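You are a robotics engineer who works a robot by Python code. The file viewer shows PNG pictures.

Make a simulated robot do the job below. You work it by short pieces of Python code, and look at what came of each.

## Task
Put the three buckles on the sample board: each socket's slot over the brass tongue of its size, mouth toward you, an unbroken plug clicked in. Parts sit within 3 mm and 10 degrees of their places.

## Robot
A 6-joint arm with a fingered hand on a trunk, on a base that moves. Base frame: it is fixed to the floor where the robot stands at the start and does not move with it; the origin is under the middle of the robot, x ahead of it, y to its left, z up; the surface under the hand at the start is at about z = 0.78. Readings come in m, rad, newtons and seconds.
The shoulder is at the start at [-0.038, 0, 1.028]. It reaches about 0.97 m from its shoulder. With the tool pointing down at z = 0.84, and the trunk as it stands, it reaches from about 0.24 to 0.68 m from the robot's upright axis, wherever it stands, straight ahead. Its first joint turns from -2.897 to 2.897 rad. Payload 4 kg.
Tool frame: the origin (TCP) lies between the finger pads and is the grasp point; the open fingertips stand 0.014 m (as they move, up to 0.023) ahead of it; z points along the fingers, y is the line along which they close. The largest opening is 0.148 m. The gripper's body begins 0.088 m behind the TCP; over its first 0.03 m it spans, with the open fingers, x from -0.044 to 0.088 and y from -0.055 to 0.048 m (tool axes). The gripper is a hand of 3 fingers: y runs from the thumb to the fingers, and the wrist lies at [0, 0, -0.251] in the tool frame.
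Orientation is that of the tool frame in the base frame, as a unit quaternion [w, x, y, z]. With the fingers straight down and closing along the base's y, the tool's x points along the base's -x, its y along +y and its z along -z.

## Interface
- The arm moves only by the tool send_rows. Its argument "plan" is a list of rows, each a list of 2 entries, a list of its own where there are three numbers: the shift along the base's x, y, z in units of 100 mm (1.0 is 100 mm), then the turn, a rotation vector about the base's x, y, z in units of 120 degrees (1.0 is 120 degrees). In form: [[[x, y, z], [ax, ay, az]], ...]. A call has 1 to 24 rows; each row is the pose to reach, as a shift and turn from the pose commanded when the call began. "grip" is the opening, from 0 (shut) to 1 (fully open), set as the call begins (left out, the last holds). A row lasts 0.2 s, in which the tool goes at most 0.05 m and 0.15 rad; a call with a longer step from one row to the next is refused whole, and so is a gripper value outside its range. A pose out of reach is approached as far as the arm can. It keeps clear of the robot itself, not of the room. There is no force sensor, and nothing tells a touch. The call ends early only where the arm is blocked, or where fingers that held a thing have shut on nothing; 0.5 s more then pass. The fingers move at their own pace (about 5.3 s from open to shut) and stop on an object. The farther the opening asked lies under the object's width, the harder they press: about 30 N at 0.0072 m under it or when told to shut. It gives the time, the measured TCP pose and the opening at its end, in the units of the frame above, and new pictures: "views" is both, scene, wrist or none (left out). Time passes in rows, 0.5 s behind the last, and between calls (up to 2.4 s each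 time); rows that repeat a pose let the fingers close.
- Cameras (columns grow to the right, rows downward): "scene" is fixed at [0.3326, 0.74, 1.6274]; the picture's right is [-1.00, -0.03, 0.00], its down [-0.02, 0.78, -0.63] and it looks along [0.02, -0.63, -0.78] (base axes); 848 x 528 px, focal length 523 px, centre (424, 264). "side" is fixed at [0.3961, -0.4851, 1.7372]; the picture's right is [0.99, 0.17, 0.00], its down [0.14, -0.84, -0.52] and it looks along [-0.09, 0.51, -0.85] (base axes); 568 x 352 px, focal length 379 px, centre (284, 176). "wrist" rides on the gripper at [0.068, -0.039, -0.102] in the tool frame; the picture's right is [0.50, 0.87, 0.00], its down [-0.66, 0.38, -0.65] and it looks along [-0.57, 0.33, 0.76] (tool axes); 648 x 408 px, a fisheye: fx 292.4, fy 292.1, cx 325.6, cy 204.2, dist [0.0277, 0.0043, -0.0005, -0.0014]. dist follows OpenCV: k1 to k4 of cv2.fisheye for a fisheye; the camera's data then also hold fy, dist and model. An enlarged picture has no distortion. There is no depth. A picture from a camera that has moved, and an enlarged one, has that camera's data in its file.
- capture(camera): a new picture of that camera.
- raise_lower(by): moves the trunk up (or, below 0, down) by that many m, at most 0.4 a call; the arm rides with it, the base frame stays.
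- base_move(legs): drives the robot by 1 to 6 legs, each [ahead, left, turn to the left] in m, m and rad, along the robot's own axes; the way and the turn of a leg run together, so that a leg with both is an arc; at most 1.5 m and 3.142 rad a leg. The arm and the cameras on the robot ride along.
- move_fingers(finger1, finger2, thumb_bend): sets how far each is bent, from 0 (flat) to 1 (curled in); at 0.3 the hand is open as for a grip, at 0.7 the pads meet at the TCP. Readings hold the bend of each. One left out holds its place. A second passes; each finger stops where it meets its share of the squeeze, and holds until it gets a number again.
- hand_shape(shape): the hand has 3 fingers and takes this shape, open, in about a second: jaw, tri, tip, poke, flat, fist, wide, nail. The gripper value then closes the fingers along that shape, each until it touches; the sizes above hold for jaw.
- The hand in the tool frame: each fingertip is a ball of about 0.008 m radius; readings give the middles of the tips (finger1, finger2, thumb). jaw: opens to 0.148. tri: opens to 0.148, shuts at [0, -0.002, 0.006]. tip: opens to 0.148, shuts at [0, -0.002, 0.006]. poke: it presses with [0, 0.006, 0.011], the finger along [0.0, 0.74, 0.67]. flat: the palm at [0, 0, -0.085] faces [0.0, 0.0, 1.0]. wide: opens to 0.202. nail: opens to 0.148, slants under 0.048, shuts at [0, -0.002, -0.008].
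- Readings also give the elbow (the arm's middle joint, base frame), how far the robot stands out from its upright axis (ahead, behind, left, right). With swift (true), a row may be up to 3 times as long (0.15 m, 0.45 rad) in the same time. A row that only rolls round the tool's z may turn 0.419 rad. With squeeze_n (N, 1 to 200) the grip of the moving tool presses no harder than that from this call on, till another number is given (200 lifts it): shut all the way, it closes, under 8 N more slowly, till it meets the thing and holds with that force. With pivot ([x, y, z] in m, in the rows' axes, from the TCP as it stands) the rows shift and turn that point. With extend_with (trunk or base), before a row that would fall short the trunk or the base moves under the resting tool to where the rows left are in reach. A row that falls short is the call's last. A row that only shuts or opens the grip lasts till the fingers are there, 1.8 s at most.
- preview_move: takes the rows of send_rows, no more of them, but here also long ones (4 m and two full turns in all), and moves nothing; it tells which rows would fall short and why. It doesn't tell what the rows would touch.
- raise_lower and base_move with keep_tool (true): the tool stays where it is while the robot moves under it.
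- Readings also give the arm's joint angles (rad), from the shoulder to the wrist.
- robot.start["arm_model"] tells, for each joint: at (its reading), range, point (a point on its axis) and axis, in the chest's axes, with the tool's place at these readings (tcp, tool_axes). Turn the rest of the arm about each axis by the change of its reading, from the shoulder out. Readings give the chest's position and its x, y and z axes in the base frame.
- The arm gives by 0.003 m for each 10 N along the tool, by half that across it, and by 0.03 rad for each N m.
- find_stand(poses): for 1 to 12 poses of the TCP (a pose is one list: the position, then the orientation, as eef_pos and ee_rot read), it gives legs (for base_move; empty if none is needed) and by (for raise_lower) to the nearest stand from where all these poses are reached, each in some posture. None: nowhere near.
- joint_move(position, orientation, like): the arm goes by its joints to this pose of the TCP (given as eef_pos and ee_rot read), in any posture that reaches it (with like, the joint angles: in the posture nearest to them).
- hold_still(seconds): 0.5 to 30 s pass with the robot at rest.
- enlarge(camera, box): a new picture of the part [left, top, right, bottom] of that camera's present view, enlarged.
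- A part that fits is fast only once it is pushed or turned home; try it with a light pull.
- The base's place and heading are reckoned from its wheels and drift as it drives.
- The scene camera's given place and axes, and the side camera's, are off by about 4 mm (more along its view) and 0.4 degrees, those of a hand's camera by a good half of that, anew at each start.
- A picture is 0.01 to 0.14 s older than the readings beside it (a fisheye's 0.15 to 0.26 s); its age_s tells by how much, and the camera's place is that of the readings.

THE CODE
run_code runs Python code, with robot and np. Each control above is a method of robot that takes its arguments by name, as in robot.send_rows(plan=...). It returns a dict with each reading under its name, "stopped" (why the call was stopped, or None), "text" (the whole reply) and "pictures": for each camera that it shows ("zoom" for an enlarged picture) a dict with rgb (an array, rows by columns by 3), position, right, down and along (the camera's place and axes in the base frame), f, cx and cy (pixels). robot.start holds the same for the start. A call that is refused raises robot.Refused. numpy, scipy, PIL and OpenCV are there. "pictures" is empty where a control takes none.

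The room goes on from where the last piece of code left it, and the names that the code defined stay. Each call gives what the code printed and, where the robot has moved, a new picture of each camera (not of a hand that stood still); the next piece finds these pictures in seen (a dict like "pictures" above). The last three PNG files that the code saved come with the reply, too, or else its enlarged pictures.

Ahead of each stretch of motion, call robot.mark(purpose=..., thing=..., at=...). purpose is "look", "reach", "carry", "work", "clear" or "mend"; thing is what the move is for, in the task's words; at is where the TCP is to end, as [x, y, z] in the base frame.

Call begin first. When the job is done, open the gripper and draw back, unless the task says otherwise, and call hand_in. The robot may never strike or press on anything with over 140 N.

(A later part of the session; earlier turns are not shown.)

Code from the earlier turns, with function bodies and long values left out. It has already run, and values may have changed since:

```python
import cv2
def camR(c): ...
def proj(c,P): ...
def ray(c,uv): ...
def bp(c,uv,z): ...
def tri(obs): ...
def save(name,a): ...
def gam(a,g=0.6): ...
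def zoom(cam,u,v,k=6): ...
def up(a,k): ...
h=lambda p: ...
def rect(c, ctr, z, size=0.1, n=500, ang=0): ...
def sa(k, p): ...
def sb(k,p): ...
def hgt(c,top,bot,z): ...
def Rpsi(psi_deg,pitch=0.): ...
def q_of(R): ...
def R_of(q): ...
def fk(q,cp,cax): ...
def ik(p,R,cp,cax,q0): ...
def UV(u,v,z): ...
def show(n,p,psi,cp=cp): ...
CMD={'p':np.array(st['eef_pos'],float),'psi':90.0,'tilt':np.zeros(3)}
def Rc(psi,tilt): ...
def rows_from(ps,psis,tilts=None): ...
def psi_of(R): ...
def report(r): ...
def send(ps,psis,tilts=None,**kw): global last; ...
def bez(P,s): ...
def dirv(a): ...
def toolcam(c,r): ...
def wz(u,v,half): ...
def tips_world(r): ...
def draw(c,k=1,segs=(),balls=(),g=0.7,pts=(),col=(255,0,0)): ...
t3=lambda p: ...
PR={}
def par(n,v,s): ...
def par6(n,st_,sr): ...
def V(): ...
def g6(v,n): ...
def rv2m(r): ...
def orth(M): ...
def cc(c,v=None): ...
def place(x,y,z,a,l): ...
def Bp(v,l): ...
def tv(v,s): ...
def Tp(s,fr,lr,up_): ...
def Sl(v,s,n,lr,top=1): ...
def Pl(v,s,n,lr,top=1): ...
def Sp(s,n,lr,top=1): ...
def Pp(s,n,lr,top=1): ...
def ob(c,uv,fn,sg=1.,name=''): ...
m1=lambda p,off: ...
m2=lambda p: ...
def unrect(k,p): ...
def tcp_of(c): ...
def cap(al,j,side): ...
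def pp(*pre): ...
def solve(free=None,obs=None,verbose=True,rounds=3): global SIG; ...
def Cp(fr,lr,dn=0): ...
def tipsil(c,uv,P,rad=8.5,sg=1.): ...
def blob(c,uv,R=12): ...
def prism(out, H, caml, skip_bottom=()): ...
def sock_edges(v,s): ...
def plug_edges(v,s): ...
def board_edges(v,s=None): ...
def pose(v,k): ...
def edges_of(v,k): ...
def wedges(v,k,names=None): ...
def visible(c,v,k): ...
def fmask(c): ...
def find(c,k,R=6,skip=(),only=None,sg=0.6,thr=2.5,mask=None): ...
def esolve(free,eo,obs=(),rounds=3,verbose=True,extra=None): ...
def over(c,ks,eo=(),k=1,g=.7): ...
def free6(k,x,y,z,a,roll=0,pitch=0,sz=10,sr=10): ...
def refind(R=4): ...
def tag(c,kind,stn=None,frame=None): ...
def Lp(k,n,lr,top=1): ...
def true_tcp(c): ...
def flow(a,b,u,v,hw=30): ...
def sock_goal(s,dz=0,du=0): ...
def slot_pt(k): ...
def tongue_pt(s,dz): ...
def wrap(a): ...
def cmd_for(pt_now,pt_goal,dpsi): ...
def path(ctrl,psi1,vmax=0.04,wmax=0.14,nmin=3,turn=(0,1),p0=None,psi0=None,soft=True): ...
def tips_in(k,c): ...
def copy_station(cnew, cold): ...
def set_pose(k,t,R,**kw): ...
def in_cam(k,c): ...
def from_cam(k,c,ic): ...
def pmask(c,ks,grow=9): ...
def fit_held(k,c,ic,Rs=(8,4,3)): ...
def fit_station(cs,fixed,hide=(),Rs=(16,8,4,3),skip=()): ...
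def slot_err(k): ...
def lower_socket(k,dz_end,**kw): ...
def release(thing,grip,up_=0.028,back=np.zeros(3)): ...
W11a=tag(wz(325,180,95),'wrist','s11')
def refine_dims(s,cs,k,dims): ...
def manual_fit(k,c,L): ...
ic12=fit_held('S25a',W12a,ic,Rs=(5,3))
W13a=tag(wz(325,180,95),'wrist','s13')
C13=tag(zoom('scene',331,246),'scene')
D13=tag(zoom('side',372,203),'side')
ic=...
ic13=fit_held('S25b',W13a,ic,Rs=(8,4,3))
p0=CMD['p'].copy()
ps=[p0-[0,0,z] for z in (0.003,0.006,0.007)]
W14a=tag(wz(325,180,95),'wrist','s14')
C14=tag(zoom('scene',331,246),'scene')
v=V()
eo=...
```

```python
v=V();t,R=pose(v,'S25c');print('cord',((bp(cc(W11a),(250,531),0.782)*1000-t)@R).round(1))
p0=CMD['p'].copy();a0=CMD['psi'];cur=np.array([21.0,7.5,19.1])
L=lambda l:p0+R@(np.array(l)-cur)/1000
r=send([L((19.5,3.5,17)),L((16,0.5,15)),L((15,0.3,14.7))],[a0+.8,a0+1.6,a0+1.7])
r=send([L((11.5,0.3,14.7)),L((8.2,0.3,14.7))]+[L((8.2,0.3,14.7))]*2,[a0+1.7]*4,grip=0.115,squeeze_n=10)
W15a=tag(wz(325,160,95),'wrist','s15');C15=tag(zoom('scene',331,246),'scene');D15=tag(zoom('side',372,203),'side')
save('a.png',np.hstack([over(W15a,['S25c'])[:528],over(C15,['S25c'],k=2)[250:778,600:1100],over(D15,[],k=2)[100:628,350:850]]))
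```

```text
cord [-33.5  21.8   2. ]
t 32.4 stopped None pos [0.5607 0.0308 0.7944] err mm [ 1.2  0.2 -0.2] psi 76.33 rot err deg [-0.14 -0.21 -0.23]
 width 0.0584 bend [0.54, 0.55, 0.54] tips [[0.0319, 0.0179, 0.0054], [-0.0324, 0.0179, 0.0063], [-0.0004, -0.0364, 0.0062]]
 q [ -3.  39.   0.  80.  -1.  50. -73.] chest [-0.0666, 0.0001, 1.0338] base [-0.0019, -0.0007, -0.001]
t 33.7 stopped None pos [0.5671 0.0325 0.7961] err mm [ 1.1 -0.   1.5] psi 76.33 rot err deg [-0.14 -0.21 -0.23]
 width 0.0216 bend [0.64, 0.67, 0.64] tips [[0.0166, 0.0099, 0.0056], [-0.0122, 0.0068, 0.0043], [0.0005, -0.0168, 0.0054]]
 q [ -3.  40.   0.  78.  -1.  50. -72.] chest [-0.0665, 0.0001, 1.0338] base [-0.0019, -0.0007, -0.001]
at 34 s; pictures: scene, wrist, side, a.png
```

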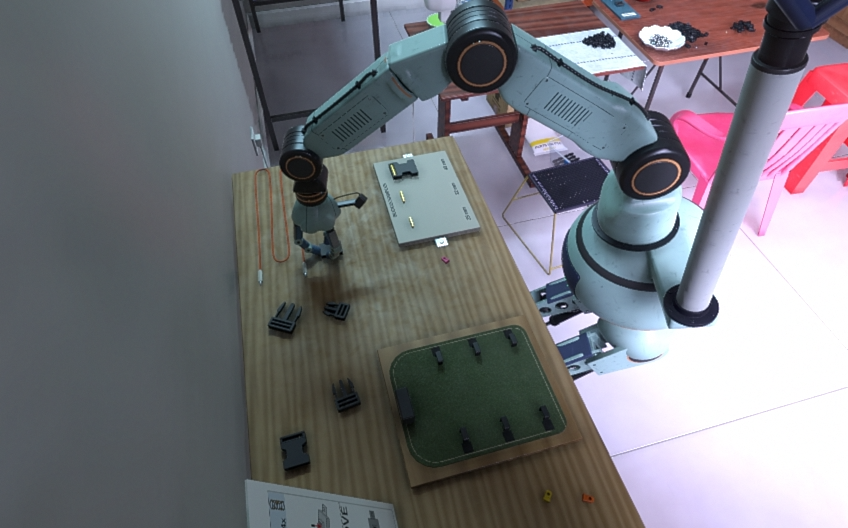

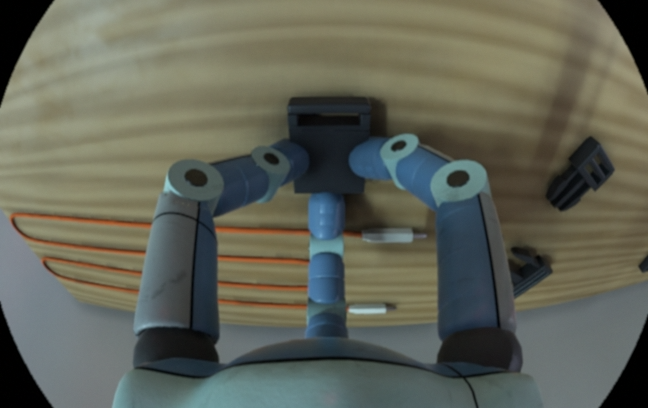

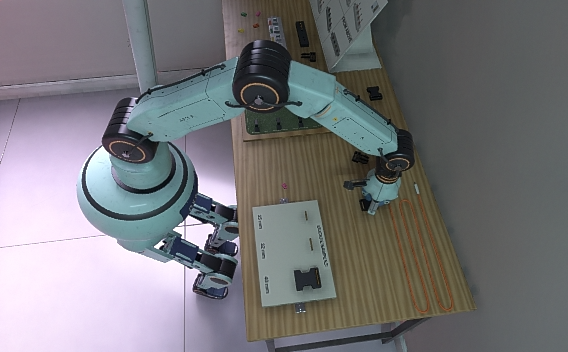

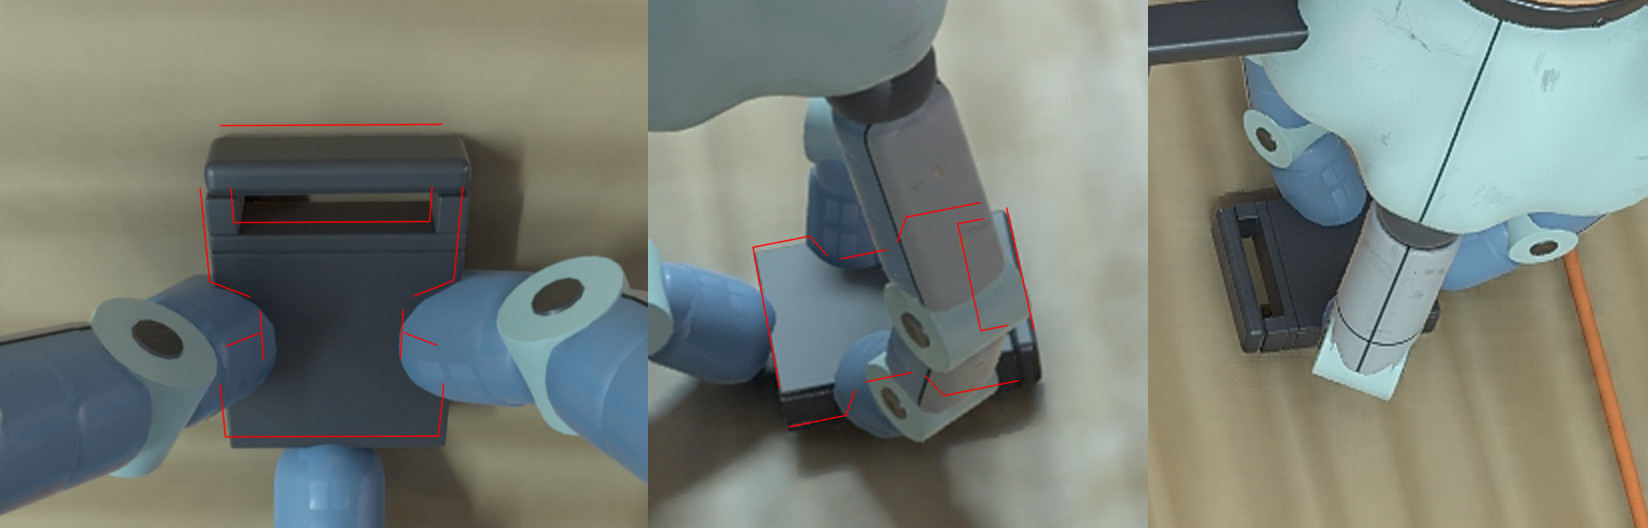

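```python
v=V();free6('S25d',v['S25c.x'],v['S25c.y'],780,v['S25c.a'],sr=5)
ic=manual_fit('S25d',W15a,[((232,448),'m',1,1),((444,447),'m',-1,1),((238,235),'s1',1,1),((438,234),'s1',-1,1),((237,197),'s2',1,1),((440,196),'s2',-1,1)])
ic15=fit_held('S25d',W15a,ic,Rs=(5,3));pp('S25d');tips_in('S25d',W15a)
robot.mark(purpose='carry',thing='25 mm socket',at=[0.358,-0.048,0.810])
p0=CMD['p'].copy();ps=[p0+[0,0,z] for z in (0.002,0.006,0.010,0.012,0.0125)]
r=send(ps,[CMD['psi']]*len(ps))
W16a=tag(wz(325,160,95),'wrist','s16');C16=tag(zoom('scene',331,246),'scene');D16=tag(zoom('side',372,203),'side')
ic16=fit_held('S25e',W16a,ic15,Rs=(10,5,3));pp('S25e');tips_in('S25e',W16a)
save('a.png',np.hstack([over(W16a,['S25e'])[:528],over(C16,['S25e'],k=2)[250:778,600:1100],over(D16,['S25e'],k=2)[100:628,350:850]]))
```

```text
rms 0.53 []
7 edges, median 0.49 []
S25d.x 574.84±0.12; S25d.y 35.52±0.10; S25d.z 781.66±0.25; S25d.a -163.15±0.08; S25d.roll -2.02±0.57; S25d.pitch -1.52±0.43
true tcp [0.5673 0.0312 0.796 ] minus cmd [ 1.3 -1.3  1.4] tcp in part [ 8.8  1.4 14.2] tips in part [[17.9, -15.3, 7.7], [-5.2, 1.9, 10.3], [17.7, 15.8, 9.1]]
t 35.1 stopped None pos [0.5671 0.0319 0.8082] err mm [ 1.1 -0.6  1.1] psi 76.33 rot err deg [-0.14 -0.21 -0.23]
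 width 0.022 bend [0.64, 0.68, 0.64] tips [[0.0168, 0.0102, 0.0048], [-0.0122, 0.0068, 0.0043], [0.0005, -0.0168, 0.0054]]
 q [ -3.  39.   0.  78.  -1.  52. -72.] chest [-0.0665, 0.0001, 1.0338] base [-0.0019, -0.0007, -0.001]
9 edges, median 0.24 []
S25e.x 575.15±0.09; S25e.y 36.52±0.08; S25e.z 794.15±0.13; S25e.a -162.07±0.08; S25e.roll -0.31±0.36; S25e.pitch 1.93±0.22
true tcp [0.5673 0.0324 0.8069] minus cmd [ 1.3 -0.1 -0.2] tcp in part [ 8.3  1.4 13.1] tips in part [[17.4, -16.0, 8.4], [-5.6, 2.1, 8.4], [17.6, 15.5, 8.1]]
at 35 s; pictures: scene, wrist, side, a.png
```

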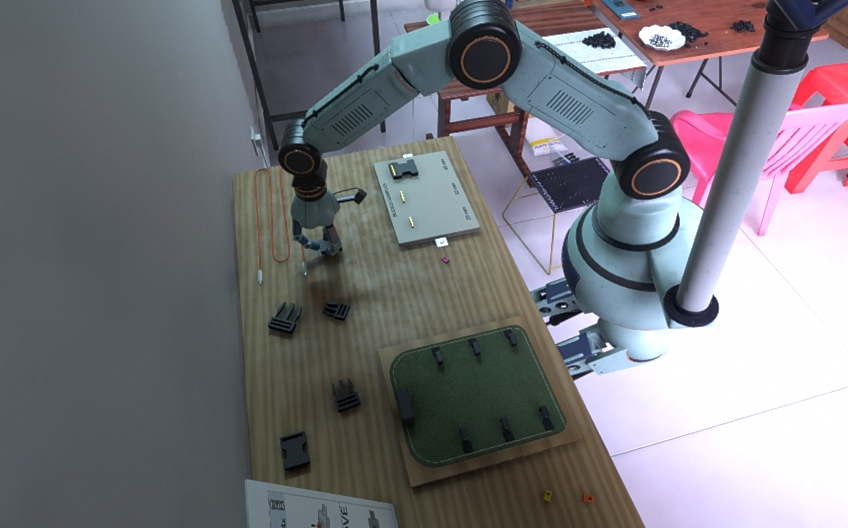

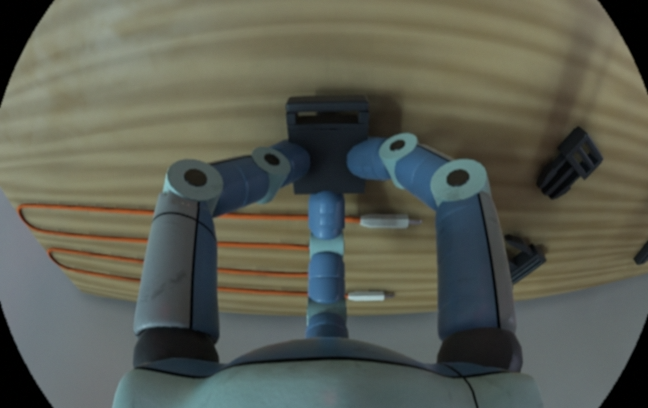

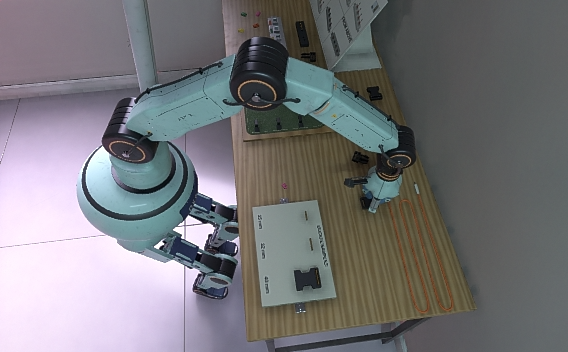

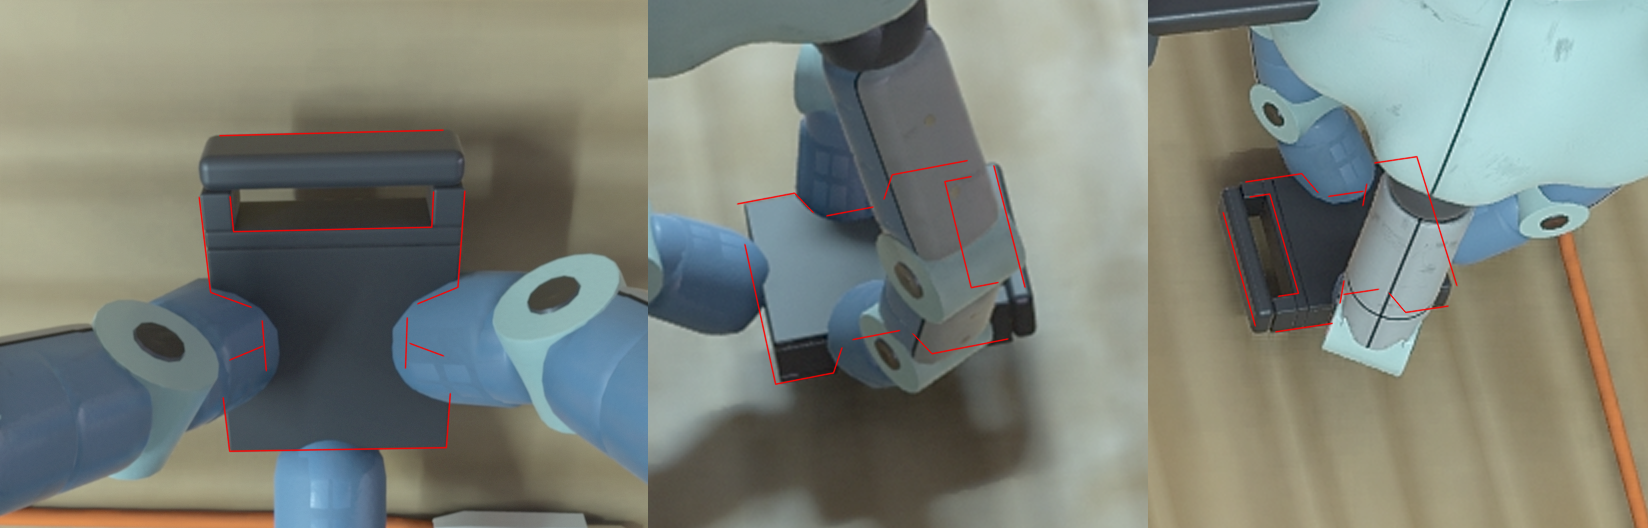

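```python
def rows_from(ps,psis,tilts=None):
    R0=Rc(CMD['psi'],CMD['tilt']); plan=[]
    if tilts is None: tilts=[CMD['tilt']]*len(ps)
    for p,s,t in zip(ps,psis,tilts):
        rv=(Rc(s,t)*R0.inv()).as_rotvec()
        if abs(s-CMD['psi'])>90 and rv[2]*(s-CMD['psi'])<0: rv=rv*(1-2*np.pi/np.linalg.norm(rv))
        plan.append([[float(v) for v in (np.array(p)-CMD['p'])/0.1],[float(v) for v in rv/np.radians(120)]])
    return plan
def long_turn(ctrl,psi1,w):
    w=np.array(w,float);n=len(w);an=CMD['psi']+(psi1-CMD['psi'])*np.cumsum(w)/w.sum()
    s=np.linspace(0,1,401);P=np.array([bez([CMD['p']]+list(ctrl),t) for t in s]);c=np.r_[0,np.cumsum(np.linalg.norm(np.diff(P,axis=0),axis=1))]
    e=n-np.arange(n);vv=np.minimum(np.minimum(1,(np.arange(n)+1)/2),np.interp(e,[1,2,3,4,5],[.03,.13,.35,.7,1]));t=np.cumsum(vv)/vv.sum()*c[-1]
    return [np.array([np.interp(x,c,P[:,i]) for i in range(3)]) for x in t],list(an)
for R in (6,3):
    eo=find(W16a,'S25e',3)+find(C16,'S25e',R,only=['m','l0','r0'])+find(D16,'S25e',R,only=['bar','l4','r4','s']);esolve(['s16','S25e'],eo)
ic16=in_cam('S25e',W16a);tips_in('S25e',W16a)
v=V();tgt,psi=cmd_for(slot_pt('S25e'),tongue_pt(25,16.5),v['B.a']-(v['S25e.a']+360));print(tgt,psi)
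p0=CMD['p'].copy()
ps,an=long_turn([p0+[0,0,0.03],p0+[-0.03,-0.01,0.04],tgt+[0.02,0.01,0.016],tgt+[0,0,0.012],tgt],psi,[.6]+[1]*20+[.6,.2,.03])
print(np.radians(np.diff(an)).min());print(robot.preview_move(plan=rows_from(ps,an))['text'])
r=send(ps,an)
W17a=tag(wz(325,160,95),'wrist','s17');C17=tag(zoom('scene',415,217),'scene');D17=tag(zoom('side',303,215),'side')
ic17=fit_held('S25f',W17a,ic16,Rs=(10,5,3));pp('S25f');tips_in('S25f',W17a);slot_err('S25f')
save('a.png',np.hstack([over(W17a,['S25f','B'])[:528],over(C17,['S25f'],k=2)[250:778,600:1100],over(D17,['S25f'],k=2)[100:628,350:850]]))
```

```text
17 edges, median 0.2 [('S25e', 'barb', 'side', 3.5)]
16 edges, median 0.19 []
true tcp [0.5666 0.0321 0.8067] minus cmd [ 0.6 -0.4 -0.4] tcp in part [ 8.2  1.4 13. ] tips in part [[17.3, -16.0, 8.4], [-5.6, 2.1, 8.3], [17.6, 15.5, 8.0]]
[ 0.35713065 -0.04695339  0.82470479] -104.40232888538479
-0.14738689013905626
every row is in reach
fingertips at the last pose, as now bent (base frame): [[0.372, -0.061, 0.82], [0.345, -0.051, 0.821], [0.362, -0.031, 0.82]]
t 40.1 stopped None pos [ 0.358  -0.0475  0.8257] err mm [ 0.9 -0.5  1. ] psi -104.36 rot err deg [-0.14 -0.21  0.04]
 width 0.0221 bend [0.65, 0.67, 0.64] tips [[0.0153, 0.0088, 0.0055], [-0.0127, 0.0066, 0.0039], [0.0001, -0.0184, 0.006]]
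 q [  7.  14.   0. 125.   3.  31.  95.] chest [-0.0666, 0.0001, 1.0338] base [-0.0019, -0.0007, -0.001]
9 edges, median 0.31 []
S25f.x 349.78±0.09; S25f.y -49.63±0.07; S25f.z 813.10±0.12; S25f.a 16.55±0.08; S25f.roll -2.07±0.35; S25f.pitch 0.41±0.22
true tcp [ 0.3575 -0.046   0.826 ] minus cmd [0.3 0.9 1.3] tcp in part [ 8.3  0.8 13. ] tips in part [[16.9, -14.5, 7.0], [-5.9, 1.8, 9.0], [18.0, 16.7, 7.6]]
slot - tongue (u,v,z) [ 1.23  0.3  19.04] yaw -0.43 roll -2.07 pitch 0.41
at 40 s; pictures: scene, wrist, side, a.png
```

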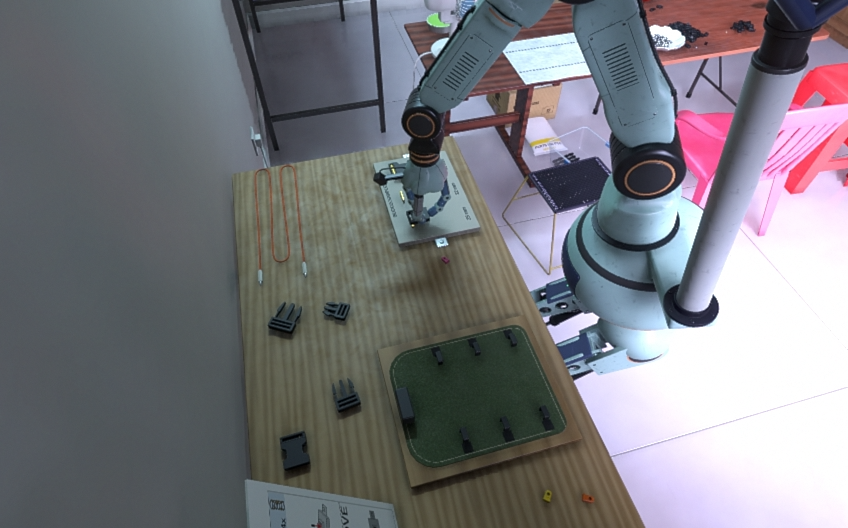

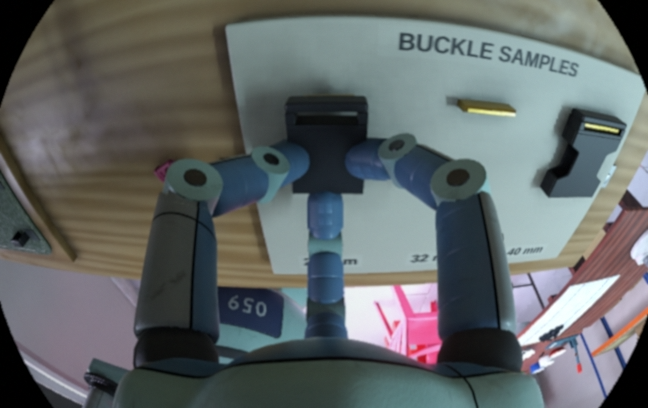

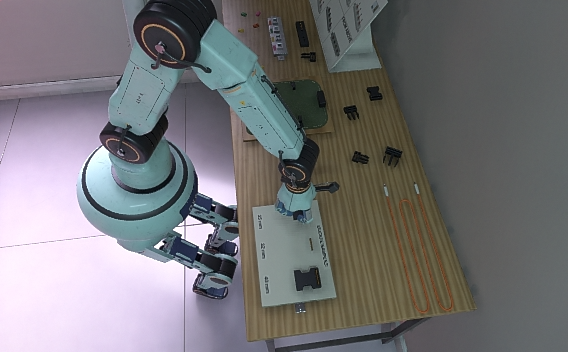

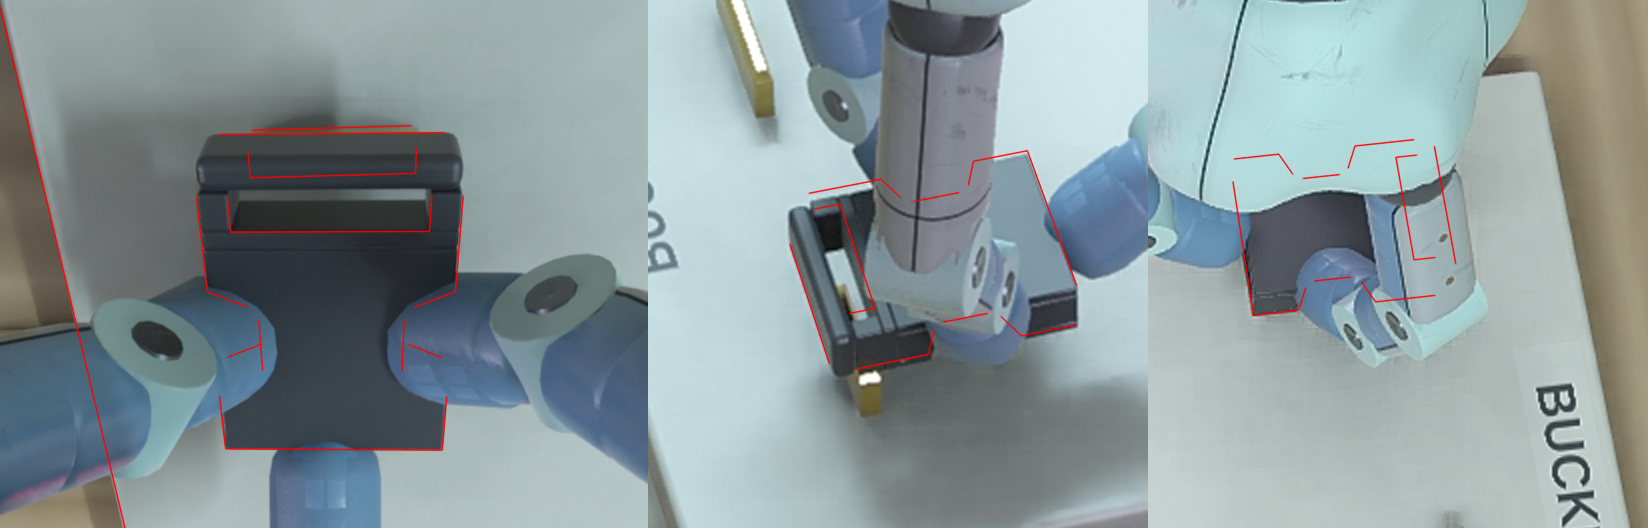

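```python
W17b=tag(wz(490,85,65),'wrist','s17');W17c=tag(wz(280,70,70),'wrist','s17')
eo=fit_station([W17a,W17b,W17c],['B'],hide=['S25f','S40g'],skip=['T40','T25']);from_cam('S25f',W17a,ic17);slot_err('S25f')
for R in (4,3):
    e2=eo+find(W17a,'S25f',3)+find(C17,'S25f',R,skip=['l1','l2','l3','r1','r2','r3'])+find(D17,'S25f',R,only=['r0','m']);esolve(['s17','S25f'],e2)
slot_err('S25f');tips_in('S25f',W17a)
save('a.png',np.hstack([over(W17b,['B'],e2)[:528],over(C17,['S25f','B'],e2,k=2)[250:778,600:1100]]))
```

```text
5 edges, median 0.28 []
slot - tongue (u,v,z) [ 1.23  0.58 18.37] yaw -0.14 roll -2.0 pitch 0.35
24 edges, median 0.32 [('S25f', 'l0t', 's17', 0.8), ('S25f', 'sr', 's17', -1.7), ('S25f', 's1', 'scene', 0.8)]
24 edges, median 0.32 [('S25f', 'l0t', 's17', 0.8), ('S25f', 'sr', 's17', -1.6)]
slot - tongue (u,v,z) [ 0.98  0.72 17.74] yaw 0.15 roll -2.1 pitch 1.01
true tcp [ 0.3574 -0.0458  0.8253] minus cmd [0.3 1.1 0.6] tcp in part [ 8.5  0.8 13.3] tips in part [[17.1, -14.4, 7.4], [-5.7, 2.0, 9.1], [18.2, 16.7, 8.0]]
at 40 s; pictures: a.png
```

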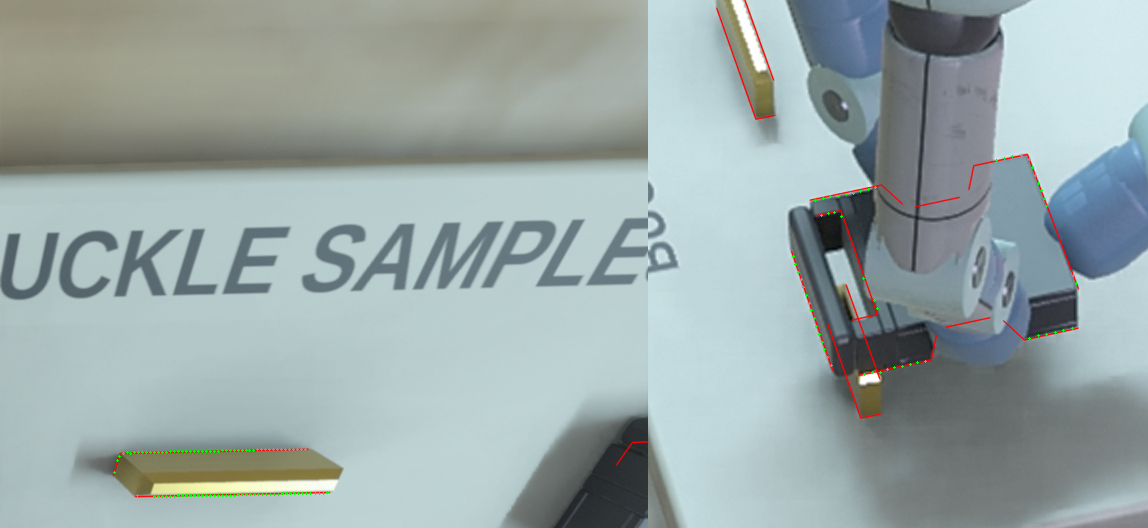

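```python
r=lower_socket('S25f',1.0)
W18a=tag(wz(325,160,95),'wrist','s18');W18b=tag(wz(500,95,65),'wrist','s18');W18c=tag(wz(270,70,70),'wrist','s18');C18=tag(zoom('scene',415,217),'scene')
ic18=fit_held('S25g',W18a,ic17);print(ic17[0],ic18[0])
eo=fit_station([W18a,W18b,W18c],['B'],hide=['S25g','S40g'],skip=['T40','T25']);from_cam('S25g',W18a,ic18);slot_err('S25g')
save('a.png',np.hstack([over(W18a,[])[:528],over(C18,[],k=2)[250:778,600:1100]]))
```

```text
t 41.9 stopped None pos [ 0.3572 -0.0479  0.8094] err mm [ 0.8 -0.   1.4] psi -104.25 rot err deg [-0.14 -0.21  0.3 ]
 width 0.0215 bend [0.65, 0.67, 0.64] tips [[0.0153, 0.0088, 0.0055], [-0.0132, 0.0077, 0.0048], [0.0003, -0.0172, 0.005]]
 q [  7.  16.   0. 125.   3.  28.  95.] chest [-0.0666, 0.0002, 1.0338] base [-0.0019, -0.0007, -0.001]
7 edges, median 0.59 []
[  1.49207817 -11.65436161 147.32430081] [  2.11209351 -12.07804402 148.12028966]
5 edges, median 0.33 []
slot - tongue (u,v,z) [-0.44 -0.76  1.22] yaw 0.76 roll -2.13 pitch 0.09
at 42 s; pictures: scene, wrist, side, a.png
```

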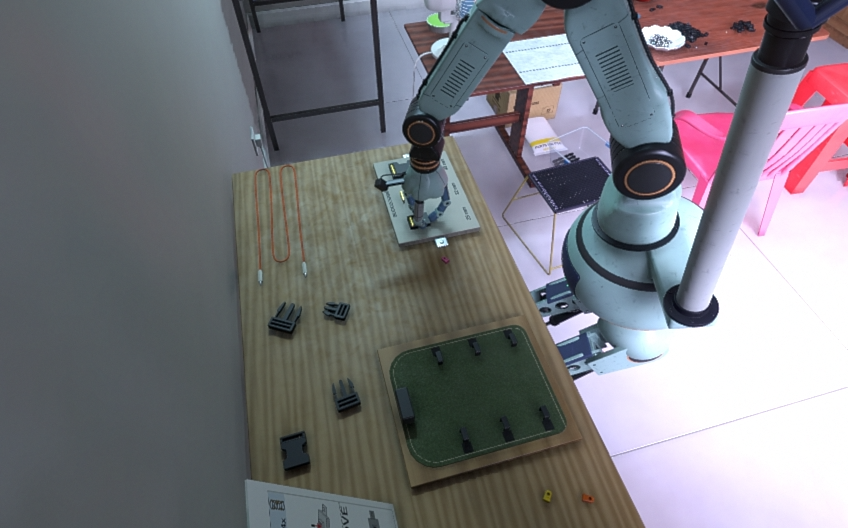

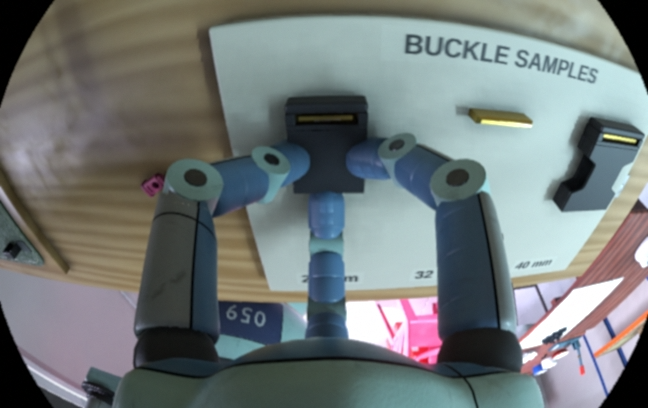

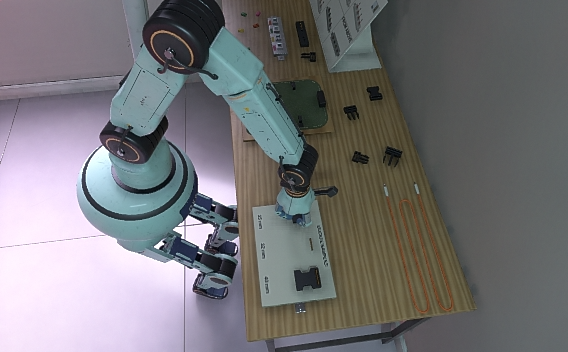

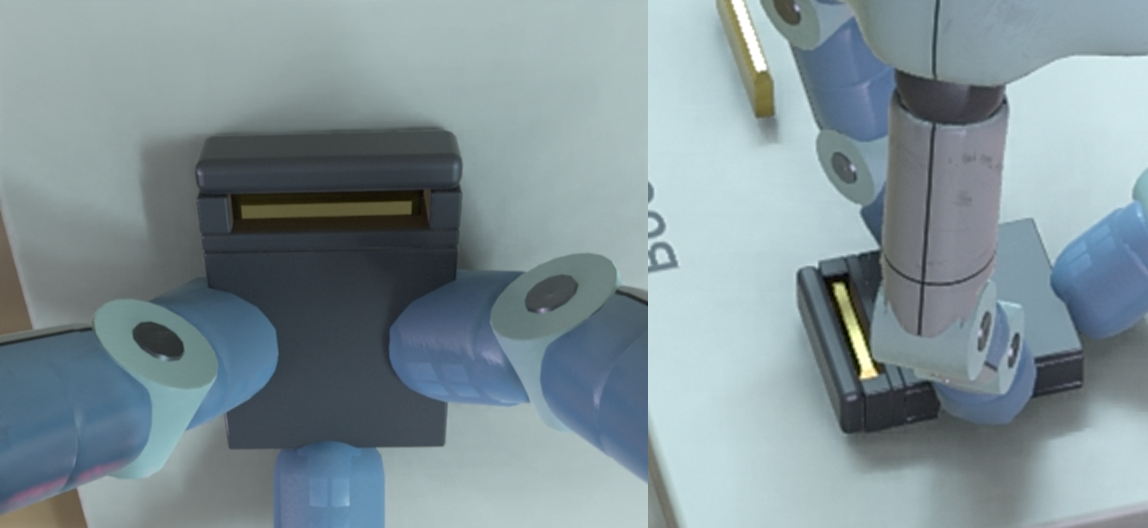

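```python
def release(thing,grip,up_=0.028,back=np.zeros(3)):
    p0=CMD['p'].copy();end=p0+[0,0,up_]+back
    robot.mark(purpose='clear',thing=thing,at=[float(x) for x in end])
    send([p0],[CMD['psi']],grip=grip)
    ps=[p0+(end-p0)*f for f in (.12,.42,.8,.97,1)]
    return send(ps,[CMD['psi']]*len(ps))
r=release('25 mm socket',0.35)
W19a=tag(wz(325,120,85),'wrist','s19');W19b=tag(wz(480,75,65),'wrist','s19');C19=tag(zoom('scene',415,217),'scene')
v=V();g=sock_goal(25)*1000;free6('S25h',*g,v['B.a'],sz=1,sr=1)
eo=fit_station([W19a,W19b],['B'],hide=['S25h','S40g'],skip=['T40','T25'])
for R in (8,4,3): e2=eo+find(W19a,'S25h',R);esolve(['s19','S25h'],e2)
slot_err('S25h');print(true_tcp(W19a)[0]-CMD['p'])
ZP25=tag(zoom('scene',337,311,7),'scene');DP25=tag(zoom('side',360,158,7),'side')
save('a.png',np.hstack([over(W19a,['S25h'],e2)[:528],over(ZP25,['P25'],k=2)[250:778,600:1100],over(DP25,['P25'],k=3)[250:778,600:1100]]))
```

```text
t 44.0 stopped None pos [ 0.3572 -0.0481  0.8092] err mm [ 0.8 -0.2  1.2] psi -104.25 rot err deg [-0.14 -0.21  0.3 ]
 width 0.0476 bend [0.58, 0.59, 0.57] tips [[0.0259, 0.0146, 0.0057], [-0.0252, 0.0155, 0.0047], [-0.0002, -0.0306, 0.0052]]
 q [  7.  16.   0. 125.   3.  28.  95.] chest [-0.0665, 0.0001, 1.0338] base [-0.0019, -0.0007, -0.001]
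t 45.3 stopped None pos [ 0.3569 -0.0494  0.8367] err mm [ 0.5 -1.5  0.7] psi -104.25 rot err deg [-0.16 -0.33  0.3 ]
 width 0.0525 bend [0.56, 0.56, 0.56] tips [[0.0303, 0.0175, 0.0055], [-0.0294, 0.0173, 0.0064], [-0.0005, -0.0344, 0.0058]]
 q [  7.  12.   0. 125.   3.  32.  95.] chest [-0.0665, 0.0001, 1.0338] base [-0.0019, -0.0007, -0.001]
2 edges, median 0.22 []
11 edges, median 0.45 [('S25h', 'r0t', 's19', -2.6), ('S25h', 'l2t', 's19', -0.6)]
10 edges, median 0.63 [('S25h', 'r2t', 's19', 2.0)]
10 edges, median 0.79 [('S25h', 'r2t', 's19', 1.7)]
slot - tongue (u,v,z) [ 0.69 -0.85  1.38] yaw 0.34 roll -0.4 pitch -2.13
[ 0.00325004  0.00137169 -0.00090284]
at 45 s; pictures: scene, wrist, side, a.png
```

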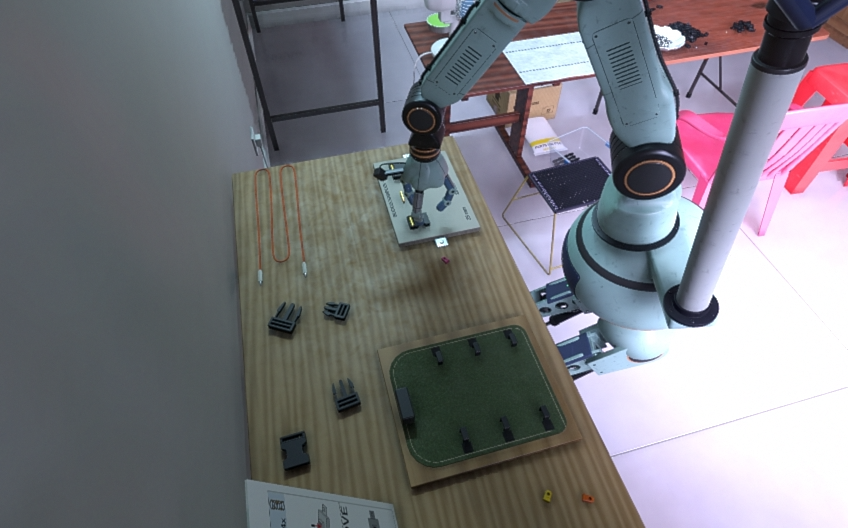

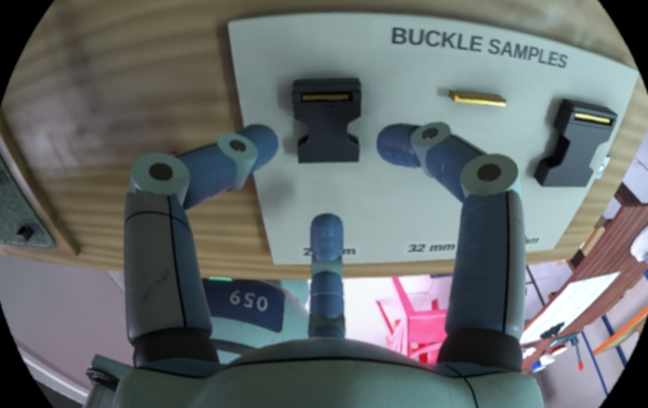

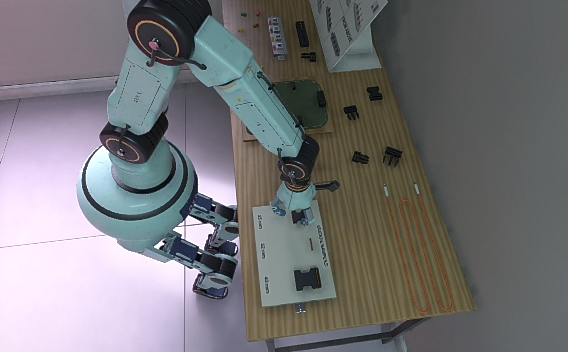

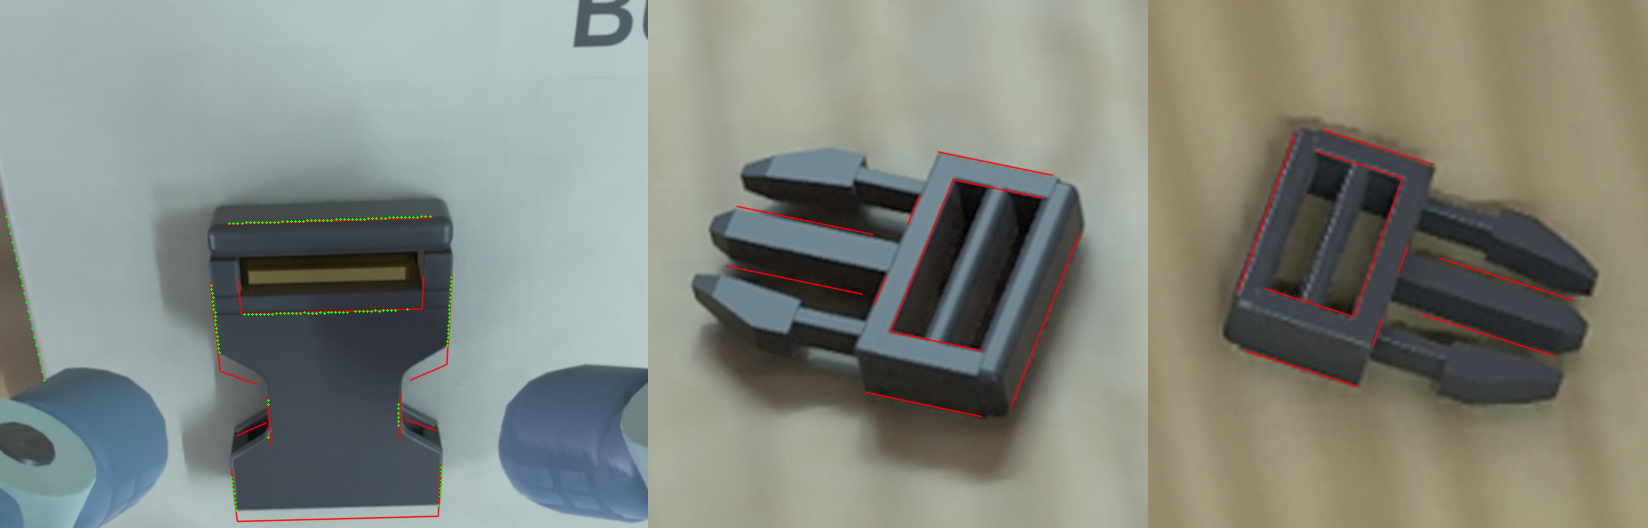

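```python
def coarse(c,k,S=45,rots=(-4,-2,0,2,4),skip=()):
    v=V();kc=cc(c,v);WE=wedges(v,k);U=[];N=[];PP=[]
    for n,pol in visible(c,v,k):
        if any(n.startswith(s) for s in skip): continue
        p,q=WE[n];uv=proj(kc,[p,q]);l=np.linalg.norm(uv[1]-uv[0]);m=int(np.clip(l/8,2,25));t=(uv[1]-uv[0])/l
        U.append(proj(kc,np.linspace(p,q,m)));N+=[[-t[1]*pol,t[0]*pol]]*m
    U=np.vstack(U);N=np.array(N);g=cv2.GaussianBlur((255*(c['rgb']/255.)**.7).mean(2),(0,0),2);gy,gx=np.gradient(g);m=U.mean(0);best=(-1e9,)
    d=np.arange(-S,S+1,1.5);DX,DY=np.meshgrid(d,d)
    for a in rots:
      for sc in (0.98,1,1.02):
        Q=rv2m([0,0,np.radians(a)])[:2,:2]*sc;X=(U-m)@Q.T+m
        x=np.clip(X[:,0,None]+DX.ravel(),0,g.shape[1]-1).astype(int);y=np.clip(X[:,1,None]+DY.ravel(),0,g.shape[0]-1).astype(int)
        s=np.clip(gx[y,x]*N[:,:1]+gy[y,x]*N[:,1:],-1,5).sum(0);i=s.argmax()
        if s[i]>best[0]: best=(s[i],Q,np.array([DX.ravel()[i],DY.ravel()[i]]))
    o=[]
    for n,_ in visible(c,v,k):
        uv=(proj(kc,WE[n][0])[0]-m)@best[1].T+m+best[2];o.append((c,uv,(lambda n:lambda v:wedges(v,k,[n])[n][0])(n),3.,n))
    return o
def locate(c,k,free,Rs=(5,3),skip=()):
    esolve(free,[],coarse(c,k,skip=skip),verbose=False,rounds=1)
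    for R in Rs: eo=find(c,k,R,skip=skip);esolve(free,eo,verbose=R==Rs[-1])
    return eo
v=V();g=sock_goal(25)*1000;free6('S25h',*g,v['B.a'],sz=.1,sr=.1)
for i in range(3): PR[f's19.t{i}'][0]=0;PR[f's19.r{i}'][0]=0
locate(W19a,'S25h',['s19.'],Rs=(5,))
for R in (6,4,3):
    eo=find(W19a,'S25h',R)+find(C19,'S25h',3,only=['m','bar','s','l0','r0'])+[e for c in (W19a,W19b) for e in find(c,'B',R,skip=['T40','T25'])];esolve(['s19.','S25h'],eo)
slot_err('S25h');print(true_tcp(W19a)[0]-CMD['p'])
PR['cw25'][:2]=[2.35,2.35];PR['cw40'][:2]=[3.6,3.6];PR['pz'][:]=[1.8,1.8,.3]
v=V();tgt=place(v['P25.x'],v['P25.y'],794.3,v['P25.a'],(-21.3,0,0))-[0.0003,0.0005,0];psi=v['P25.a'];print(tgt,psi)
p0=CMD['p'].copy()
ps,an=path([p0+[0.02,0.04,0.02],tgt+[0,0,0.06],tgt+[0,0,0.045],tgt+[0,0,0.03],tgt],psi,vmax=0.028,turn=(0,0.7))
print(len(ps));print(robot.preview_move(plan=rows_from(ps,an))['text'])
robot.mark(purpose='reach',thing='25 mm plug',at=[float(x) for x in tgt])
r=send(ps,an,squeeze_n=12)
W20a=tag(wz(365,190,95),'wrist','s20')
eo=locate(W20a,'P25',['s20.']);tips_in('P25',W20a)
save('a.png',over(W20a,['P25'],eo,k=1.5))
```

```text
15 edges, median 1.11 [('S25h', 'r1b', 's19', -1.3), ('S25h', 'r2t', 's19', 0.7), ('S25h', 'l3t', 's19', -1.8)]
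23 edges, median 0.63 [('S25h', 'r2t', 's19', 0.9), ('S25h', 'r3t', 's19', -1.8), ('S25h', 'l0t', 's19', 1.0), ('S25h', 'barb', 's19', -1.5), ('S25h', 'sl', 's19', 1.4)]
25 edges, median 0.56 [('S25h', 'r2t', 's19', 1.0), ('S25h', 'l3t', 's19', -1.7), ('S25h', 'sl', 's19', 1.4)]
25 edges, median 0.48 [('S25h', 'r2t', 's19', 0.7), ('S25h', 'l3t', 's19', -1.5), ('S25h', 'sl', 's19', 1.5)]
slot - tongue (u,v,z) [-0.17 -0.78  0.2 ] yaw 0.3 roll 0.01 pitch -0.15
[ 0.00038171  0.00065256 -0.0012913 ]
[0.49814394 0.18790386 0.7943    ] -11.970443346765384
19
every row is in reach
fingertips at the last pose, as now bent (base frame): [[0.522, 0.214, 0.789], [0.51, 0.156, 0.789], [0.466, 0.195, 0.789]]
t 49.5 stopped None pos [0.4994 0.1878 0.7948] err mm [ 1.3 -0.1  0.5] psi -12.02 rot err deg [ 0.34  0.13 -0.05]
 width 0.0525 bend [0.56, 0.56, 0.56] tips [[0.0303, 0.0175, 0.0055], [-0.0297, 0.0167, 0.0053], [-0.0005, -0.0344, 0.0058]]
 q [-20.  36.   0.  88.  -5.  46.  35.] chest [-0.0665, 0.0001, 1.0338] base [-0.0019, -0.0007, -0.001]
5 edges, median 0.89 []
true tcp [0.5019 0.1894 0.7877] minus cmd [ 3.7  1.5 -6.6] tcp in part [-18.2   1.7   7.7] tips in part [[-0.8, 32.1, 2.4], [-1.4, -27.9, 2.1], [-52.6, 1.2, 2.0]]
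at 50 s; pictures: scene, wrist, side, a.png
```

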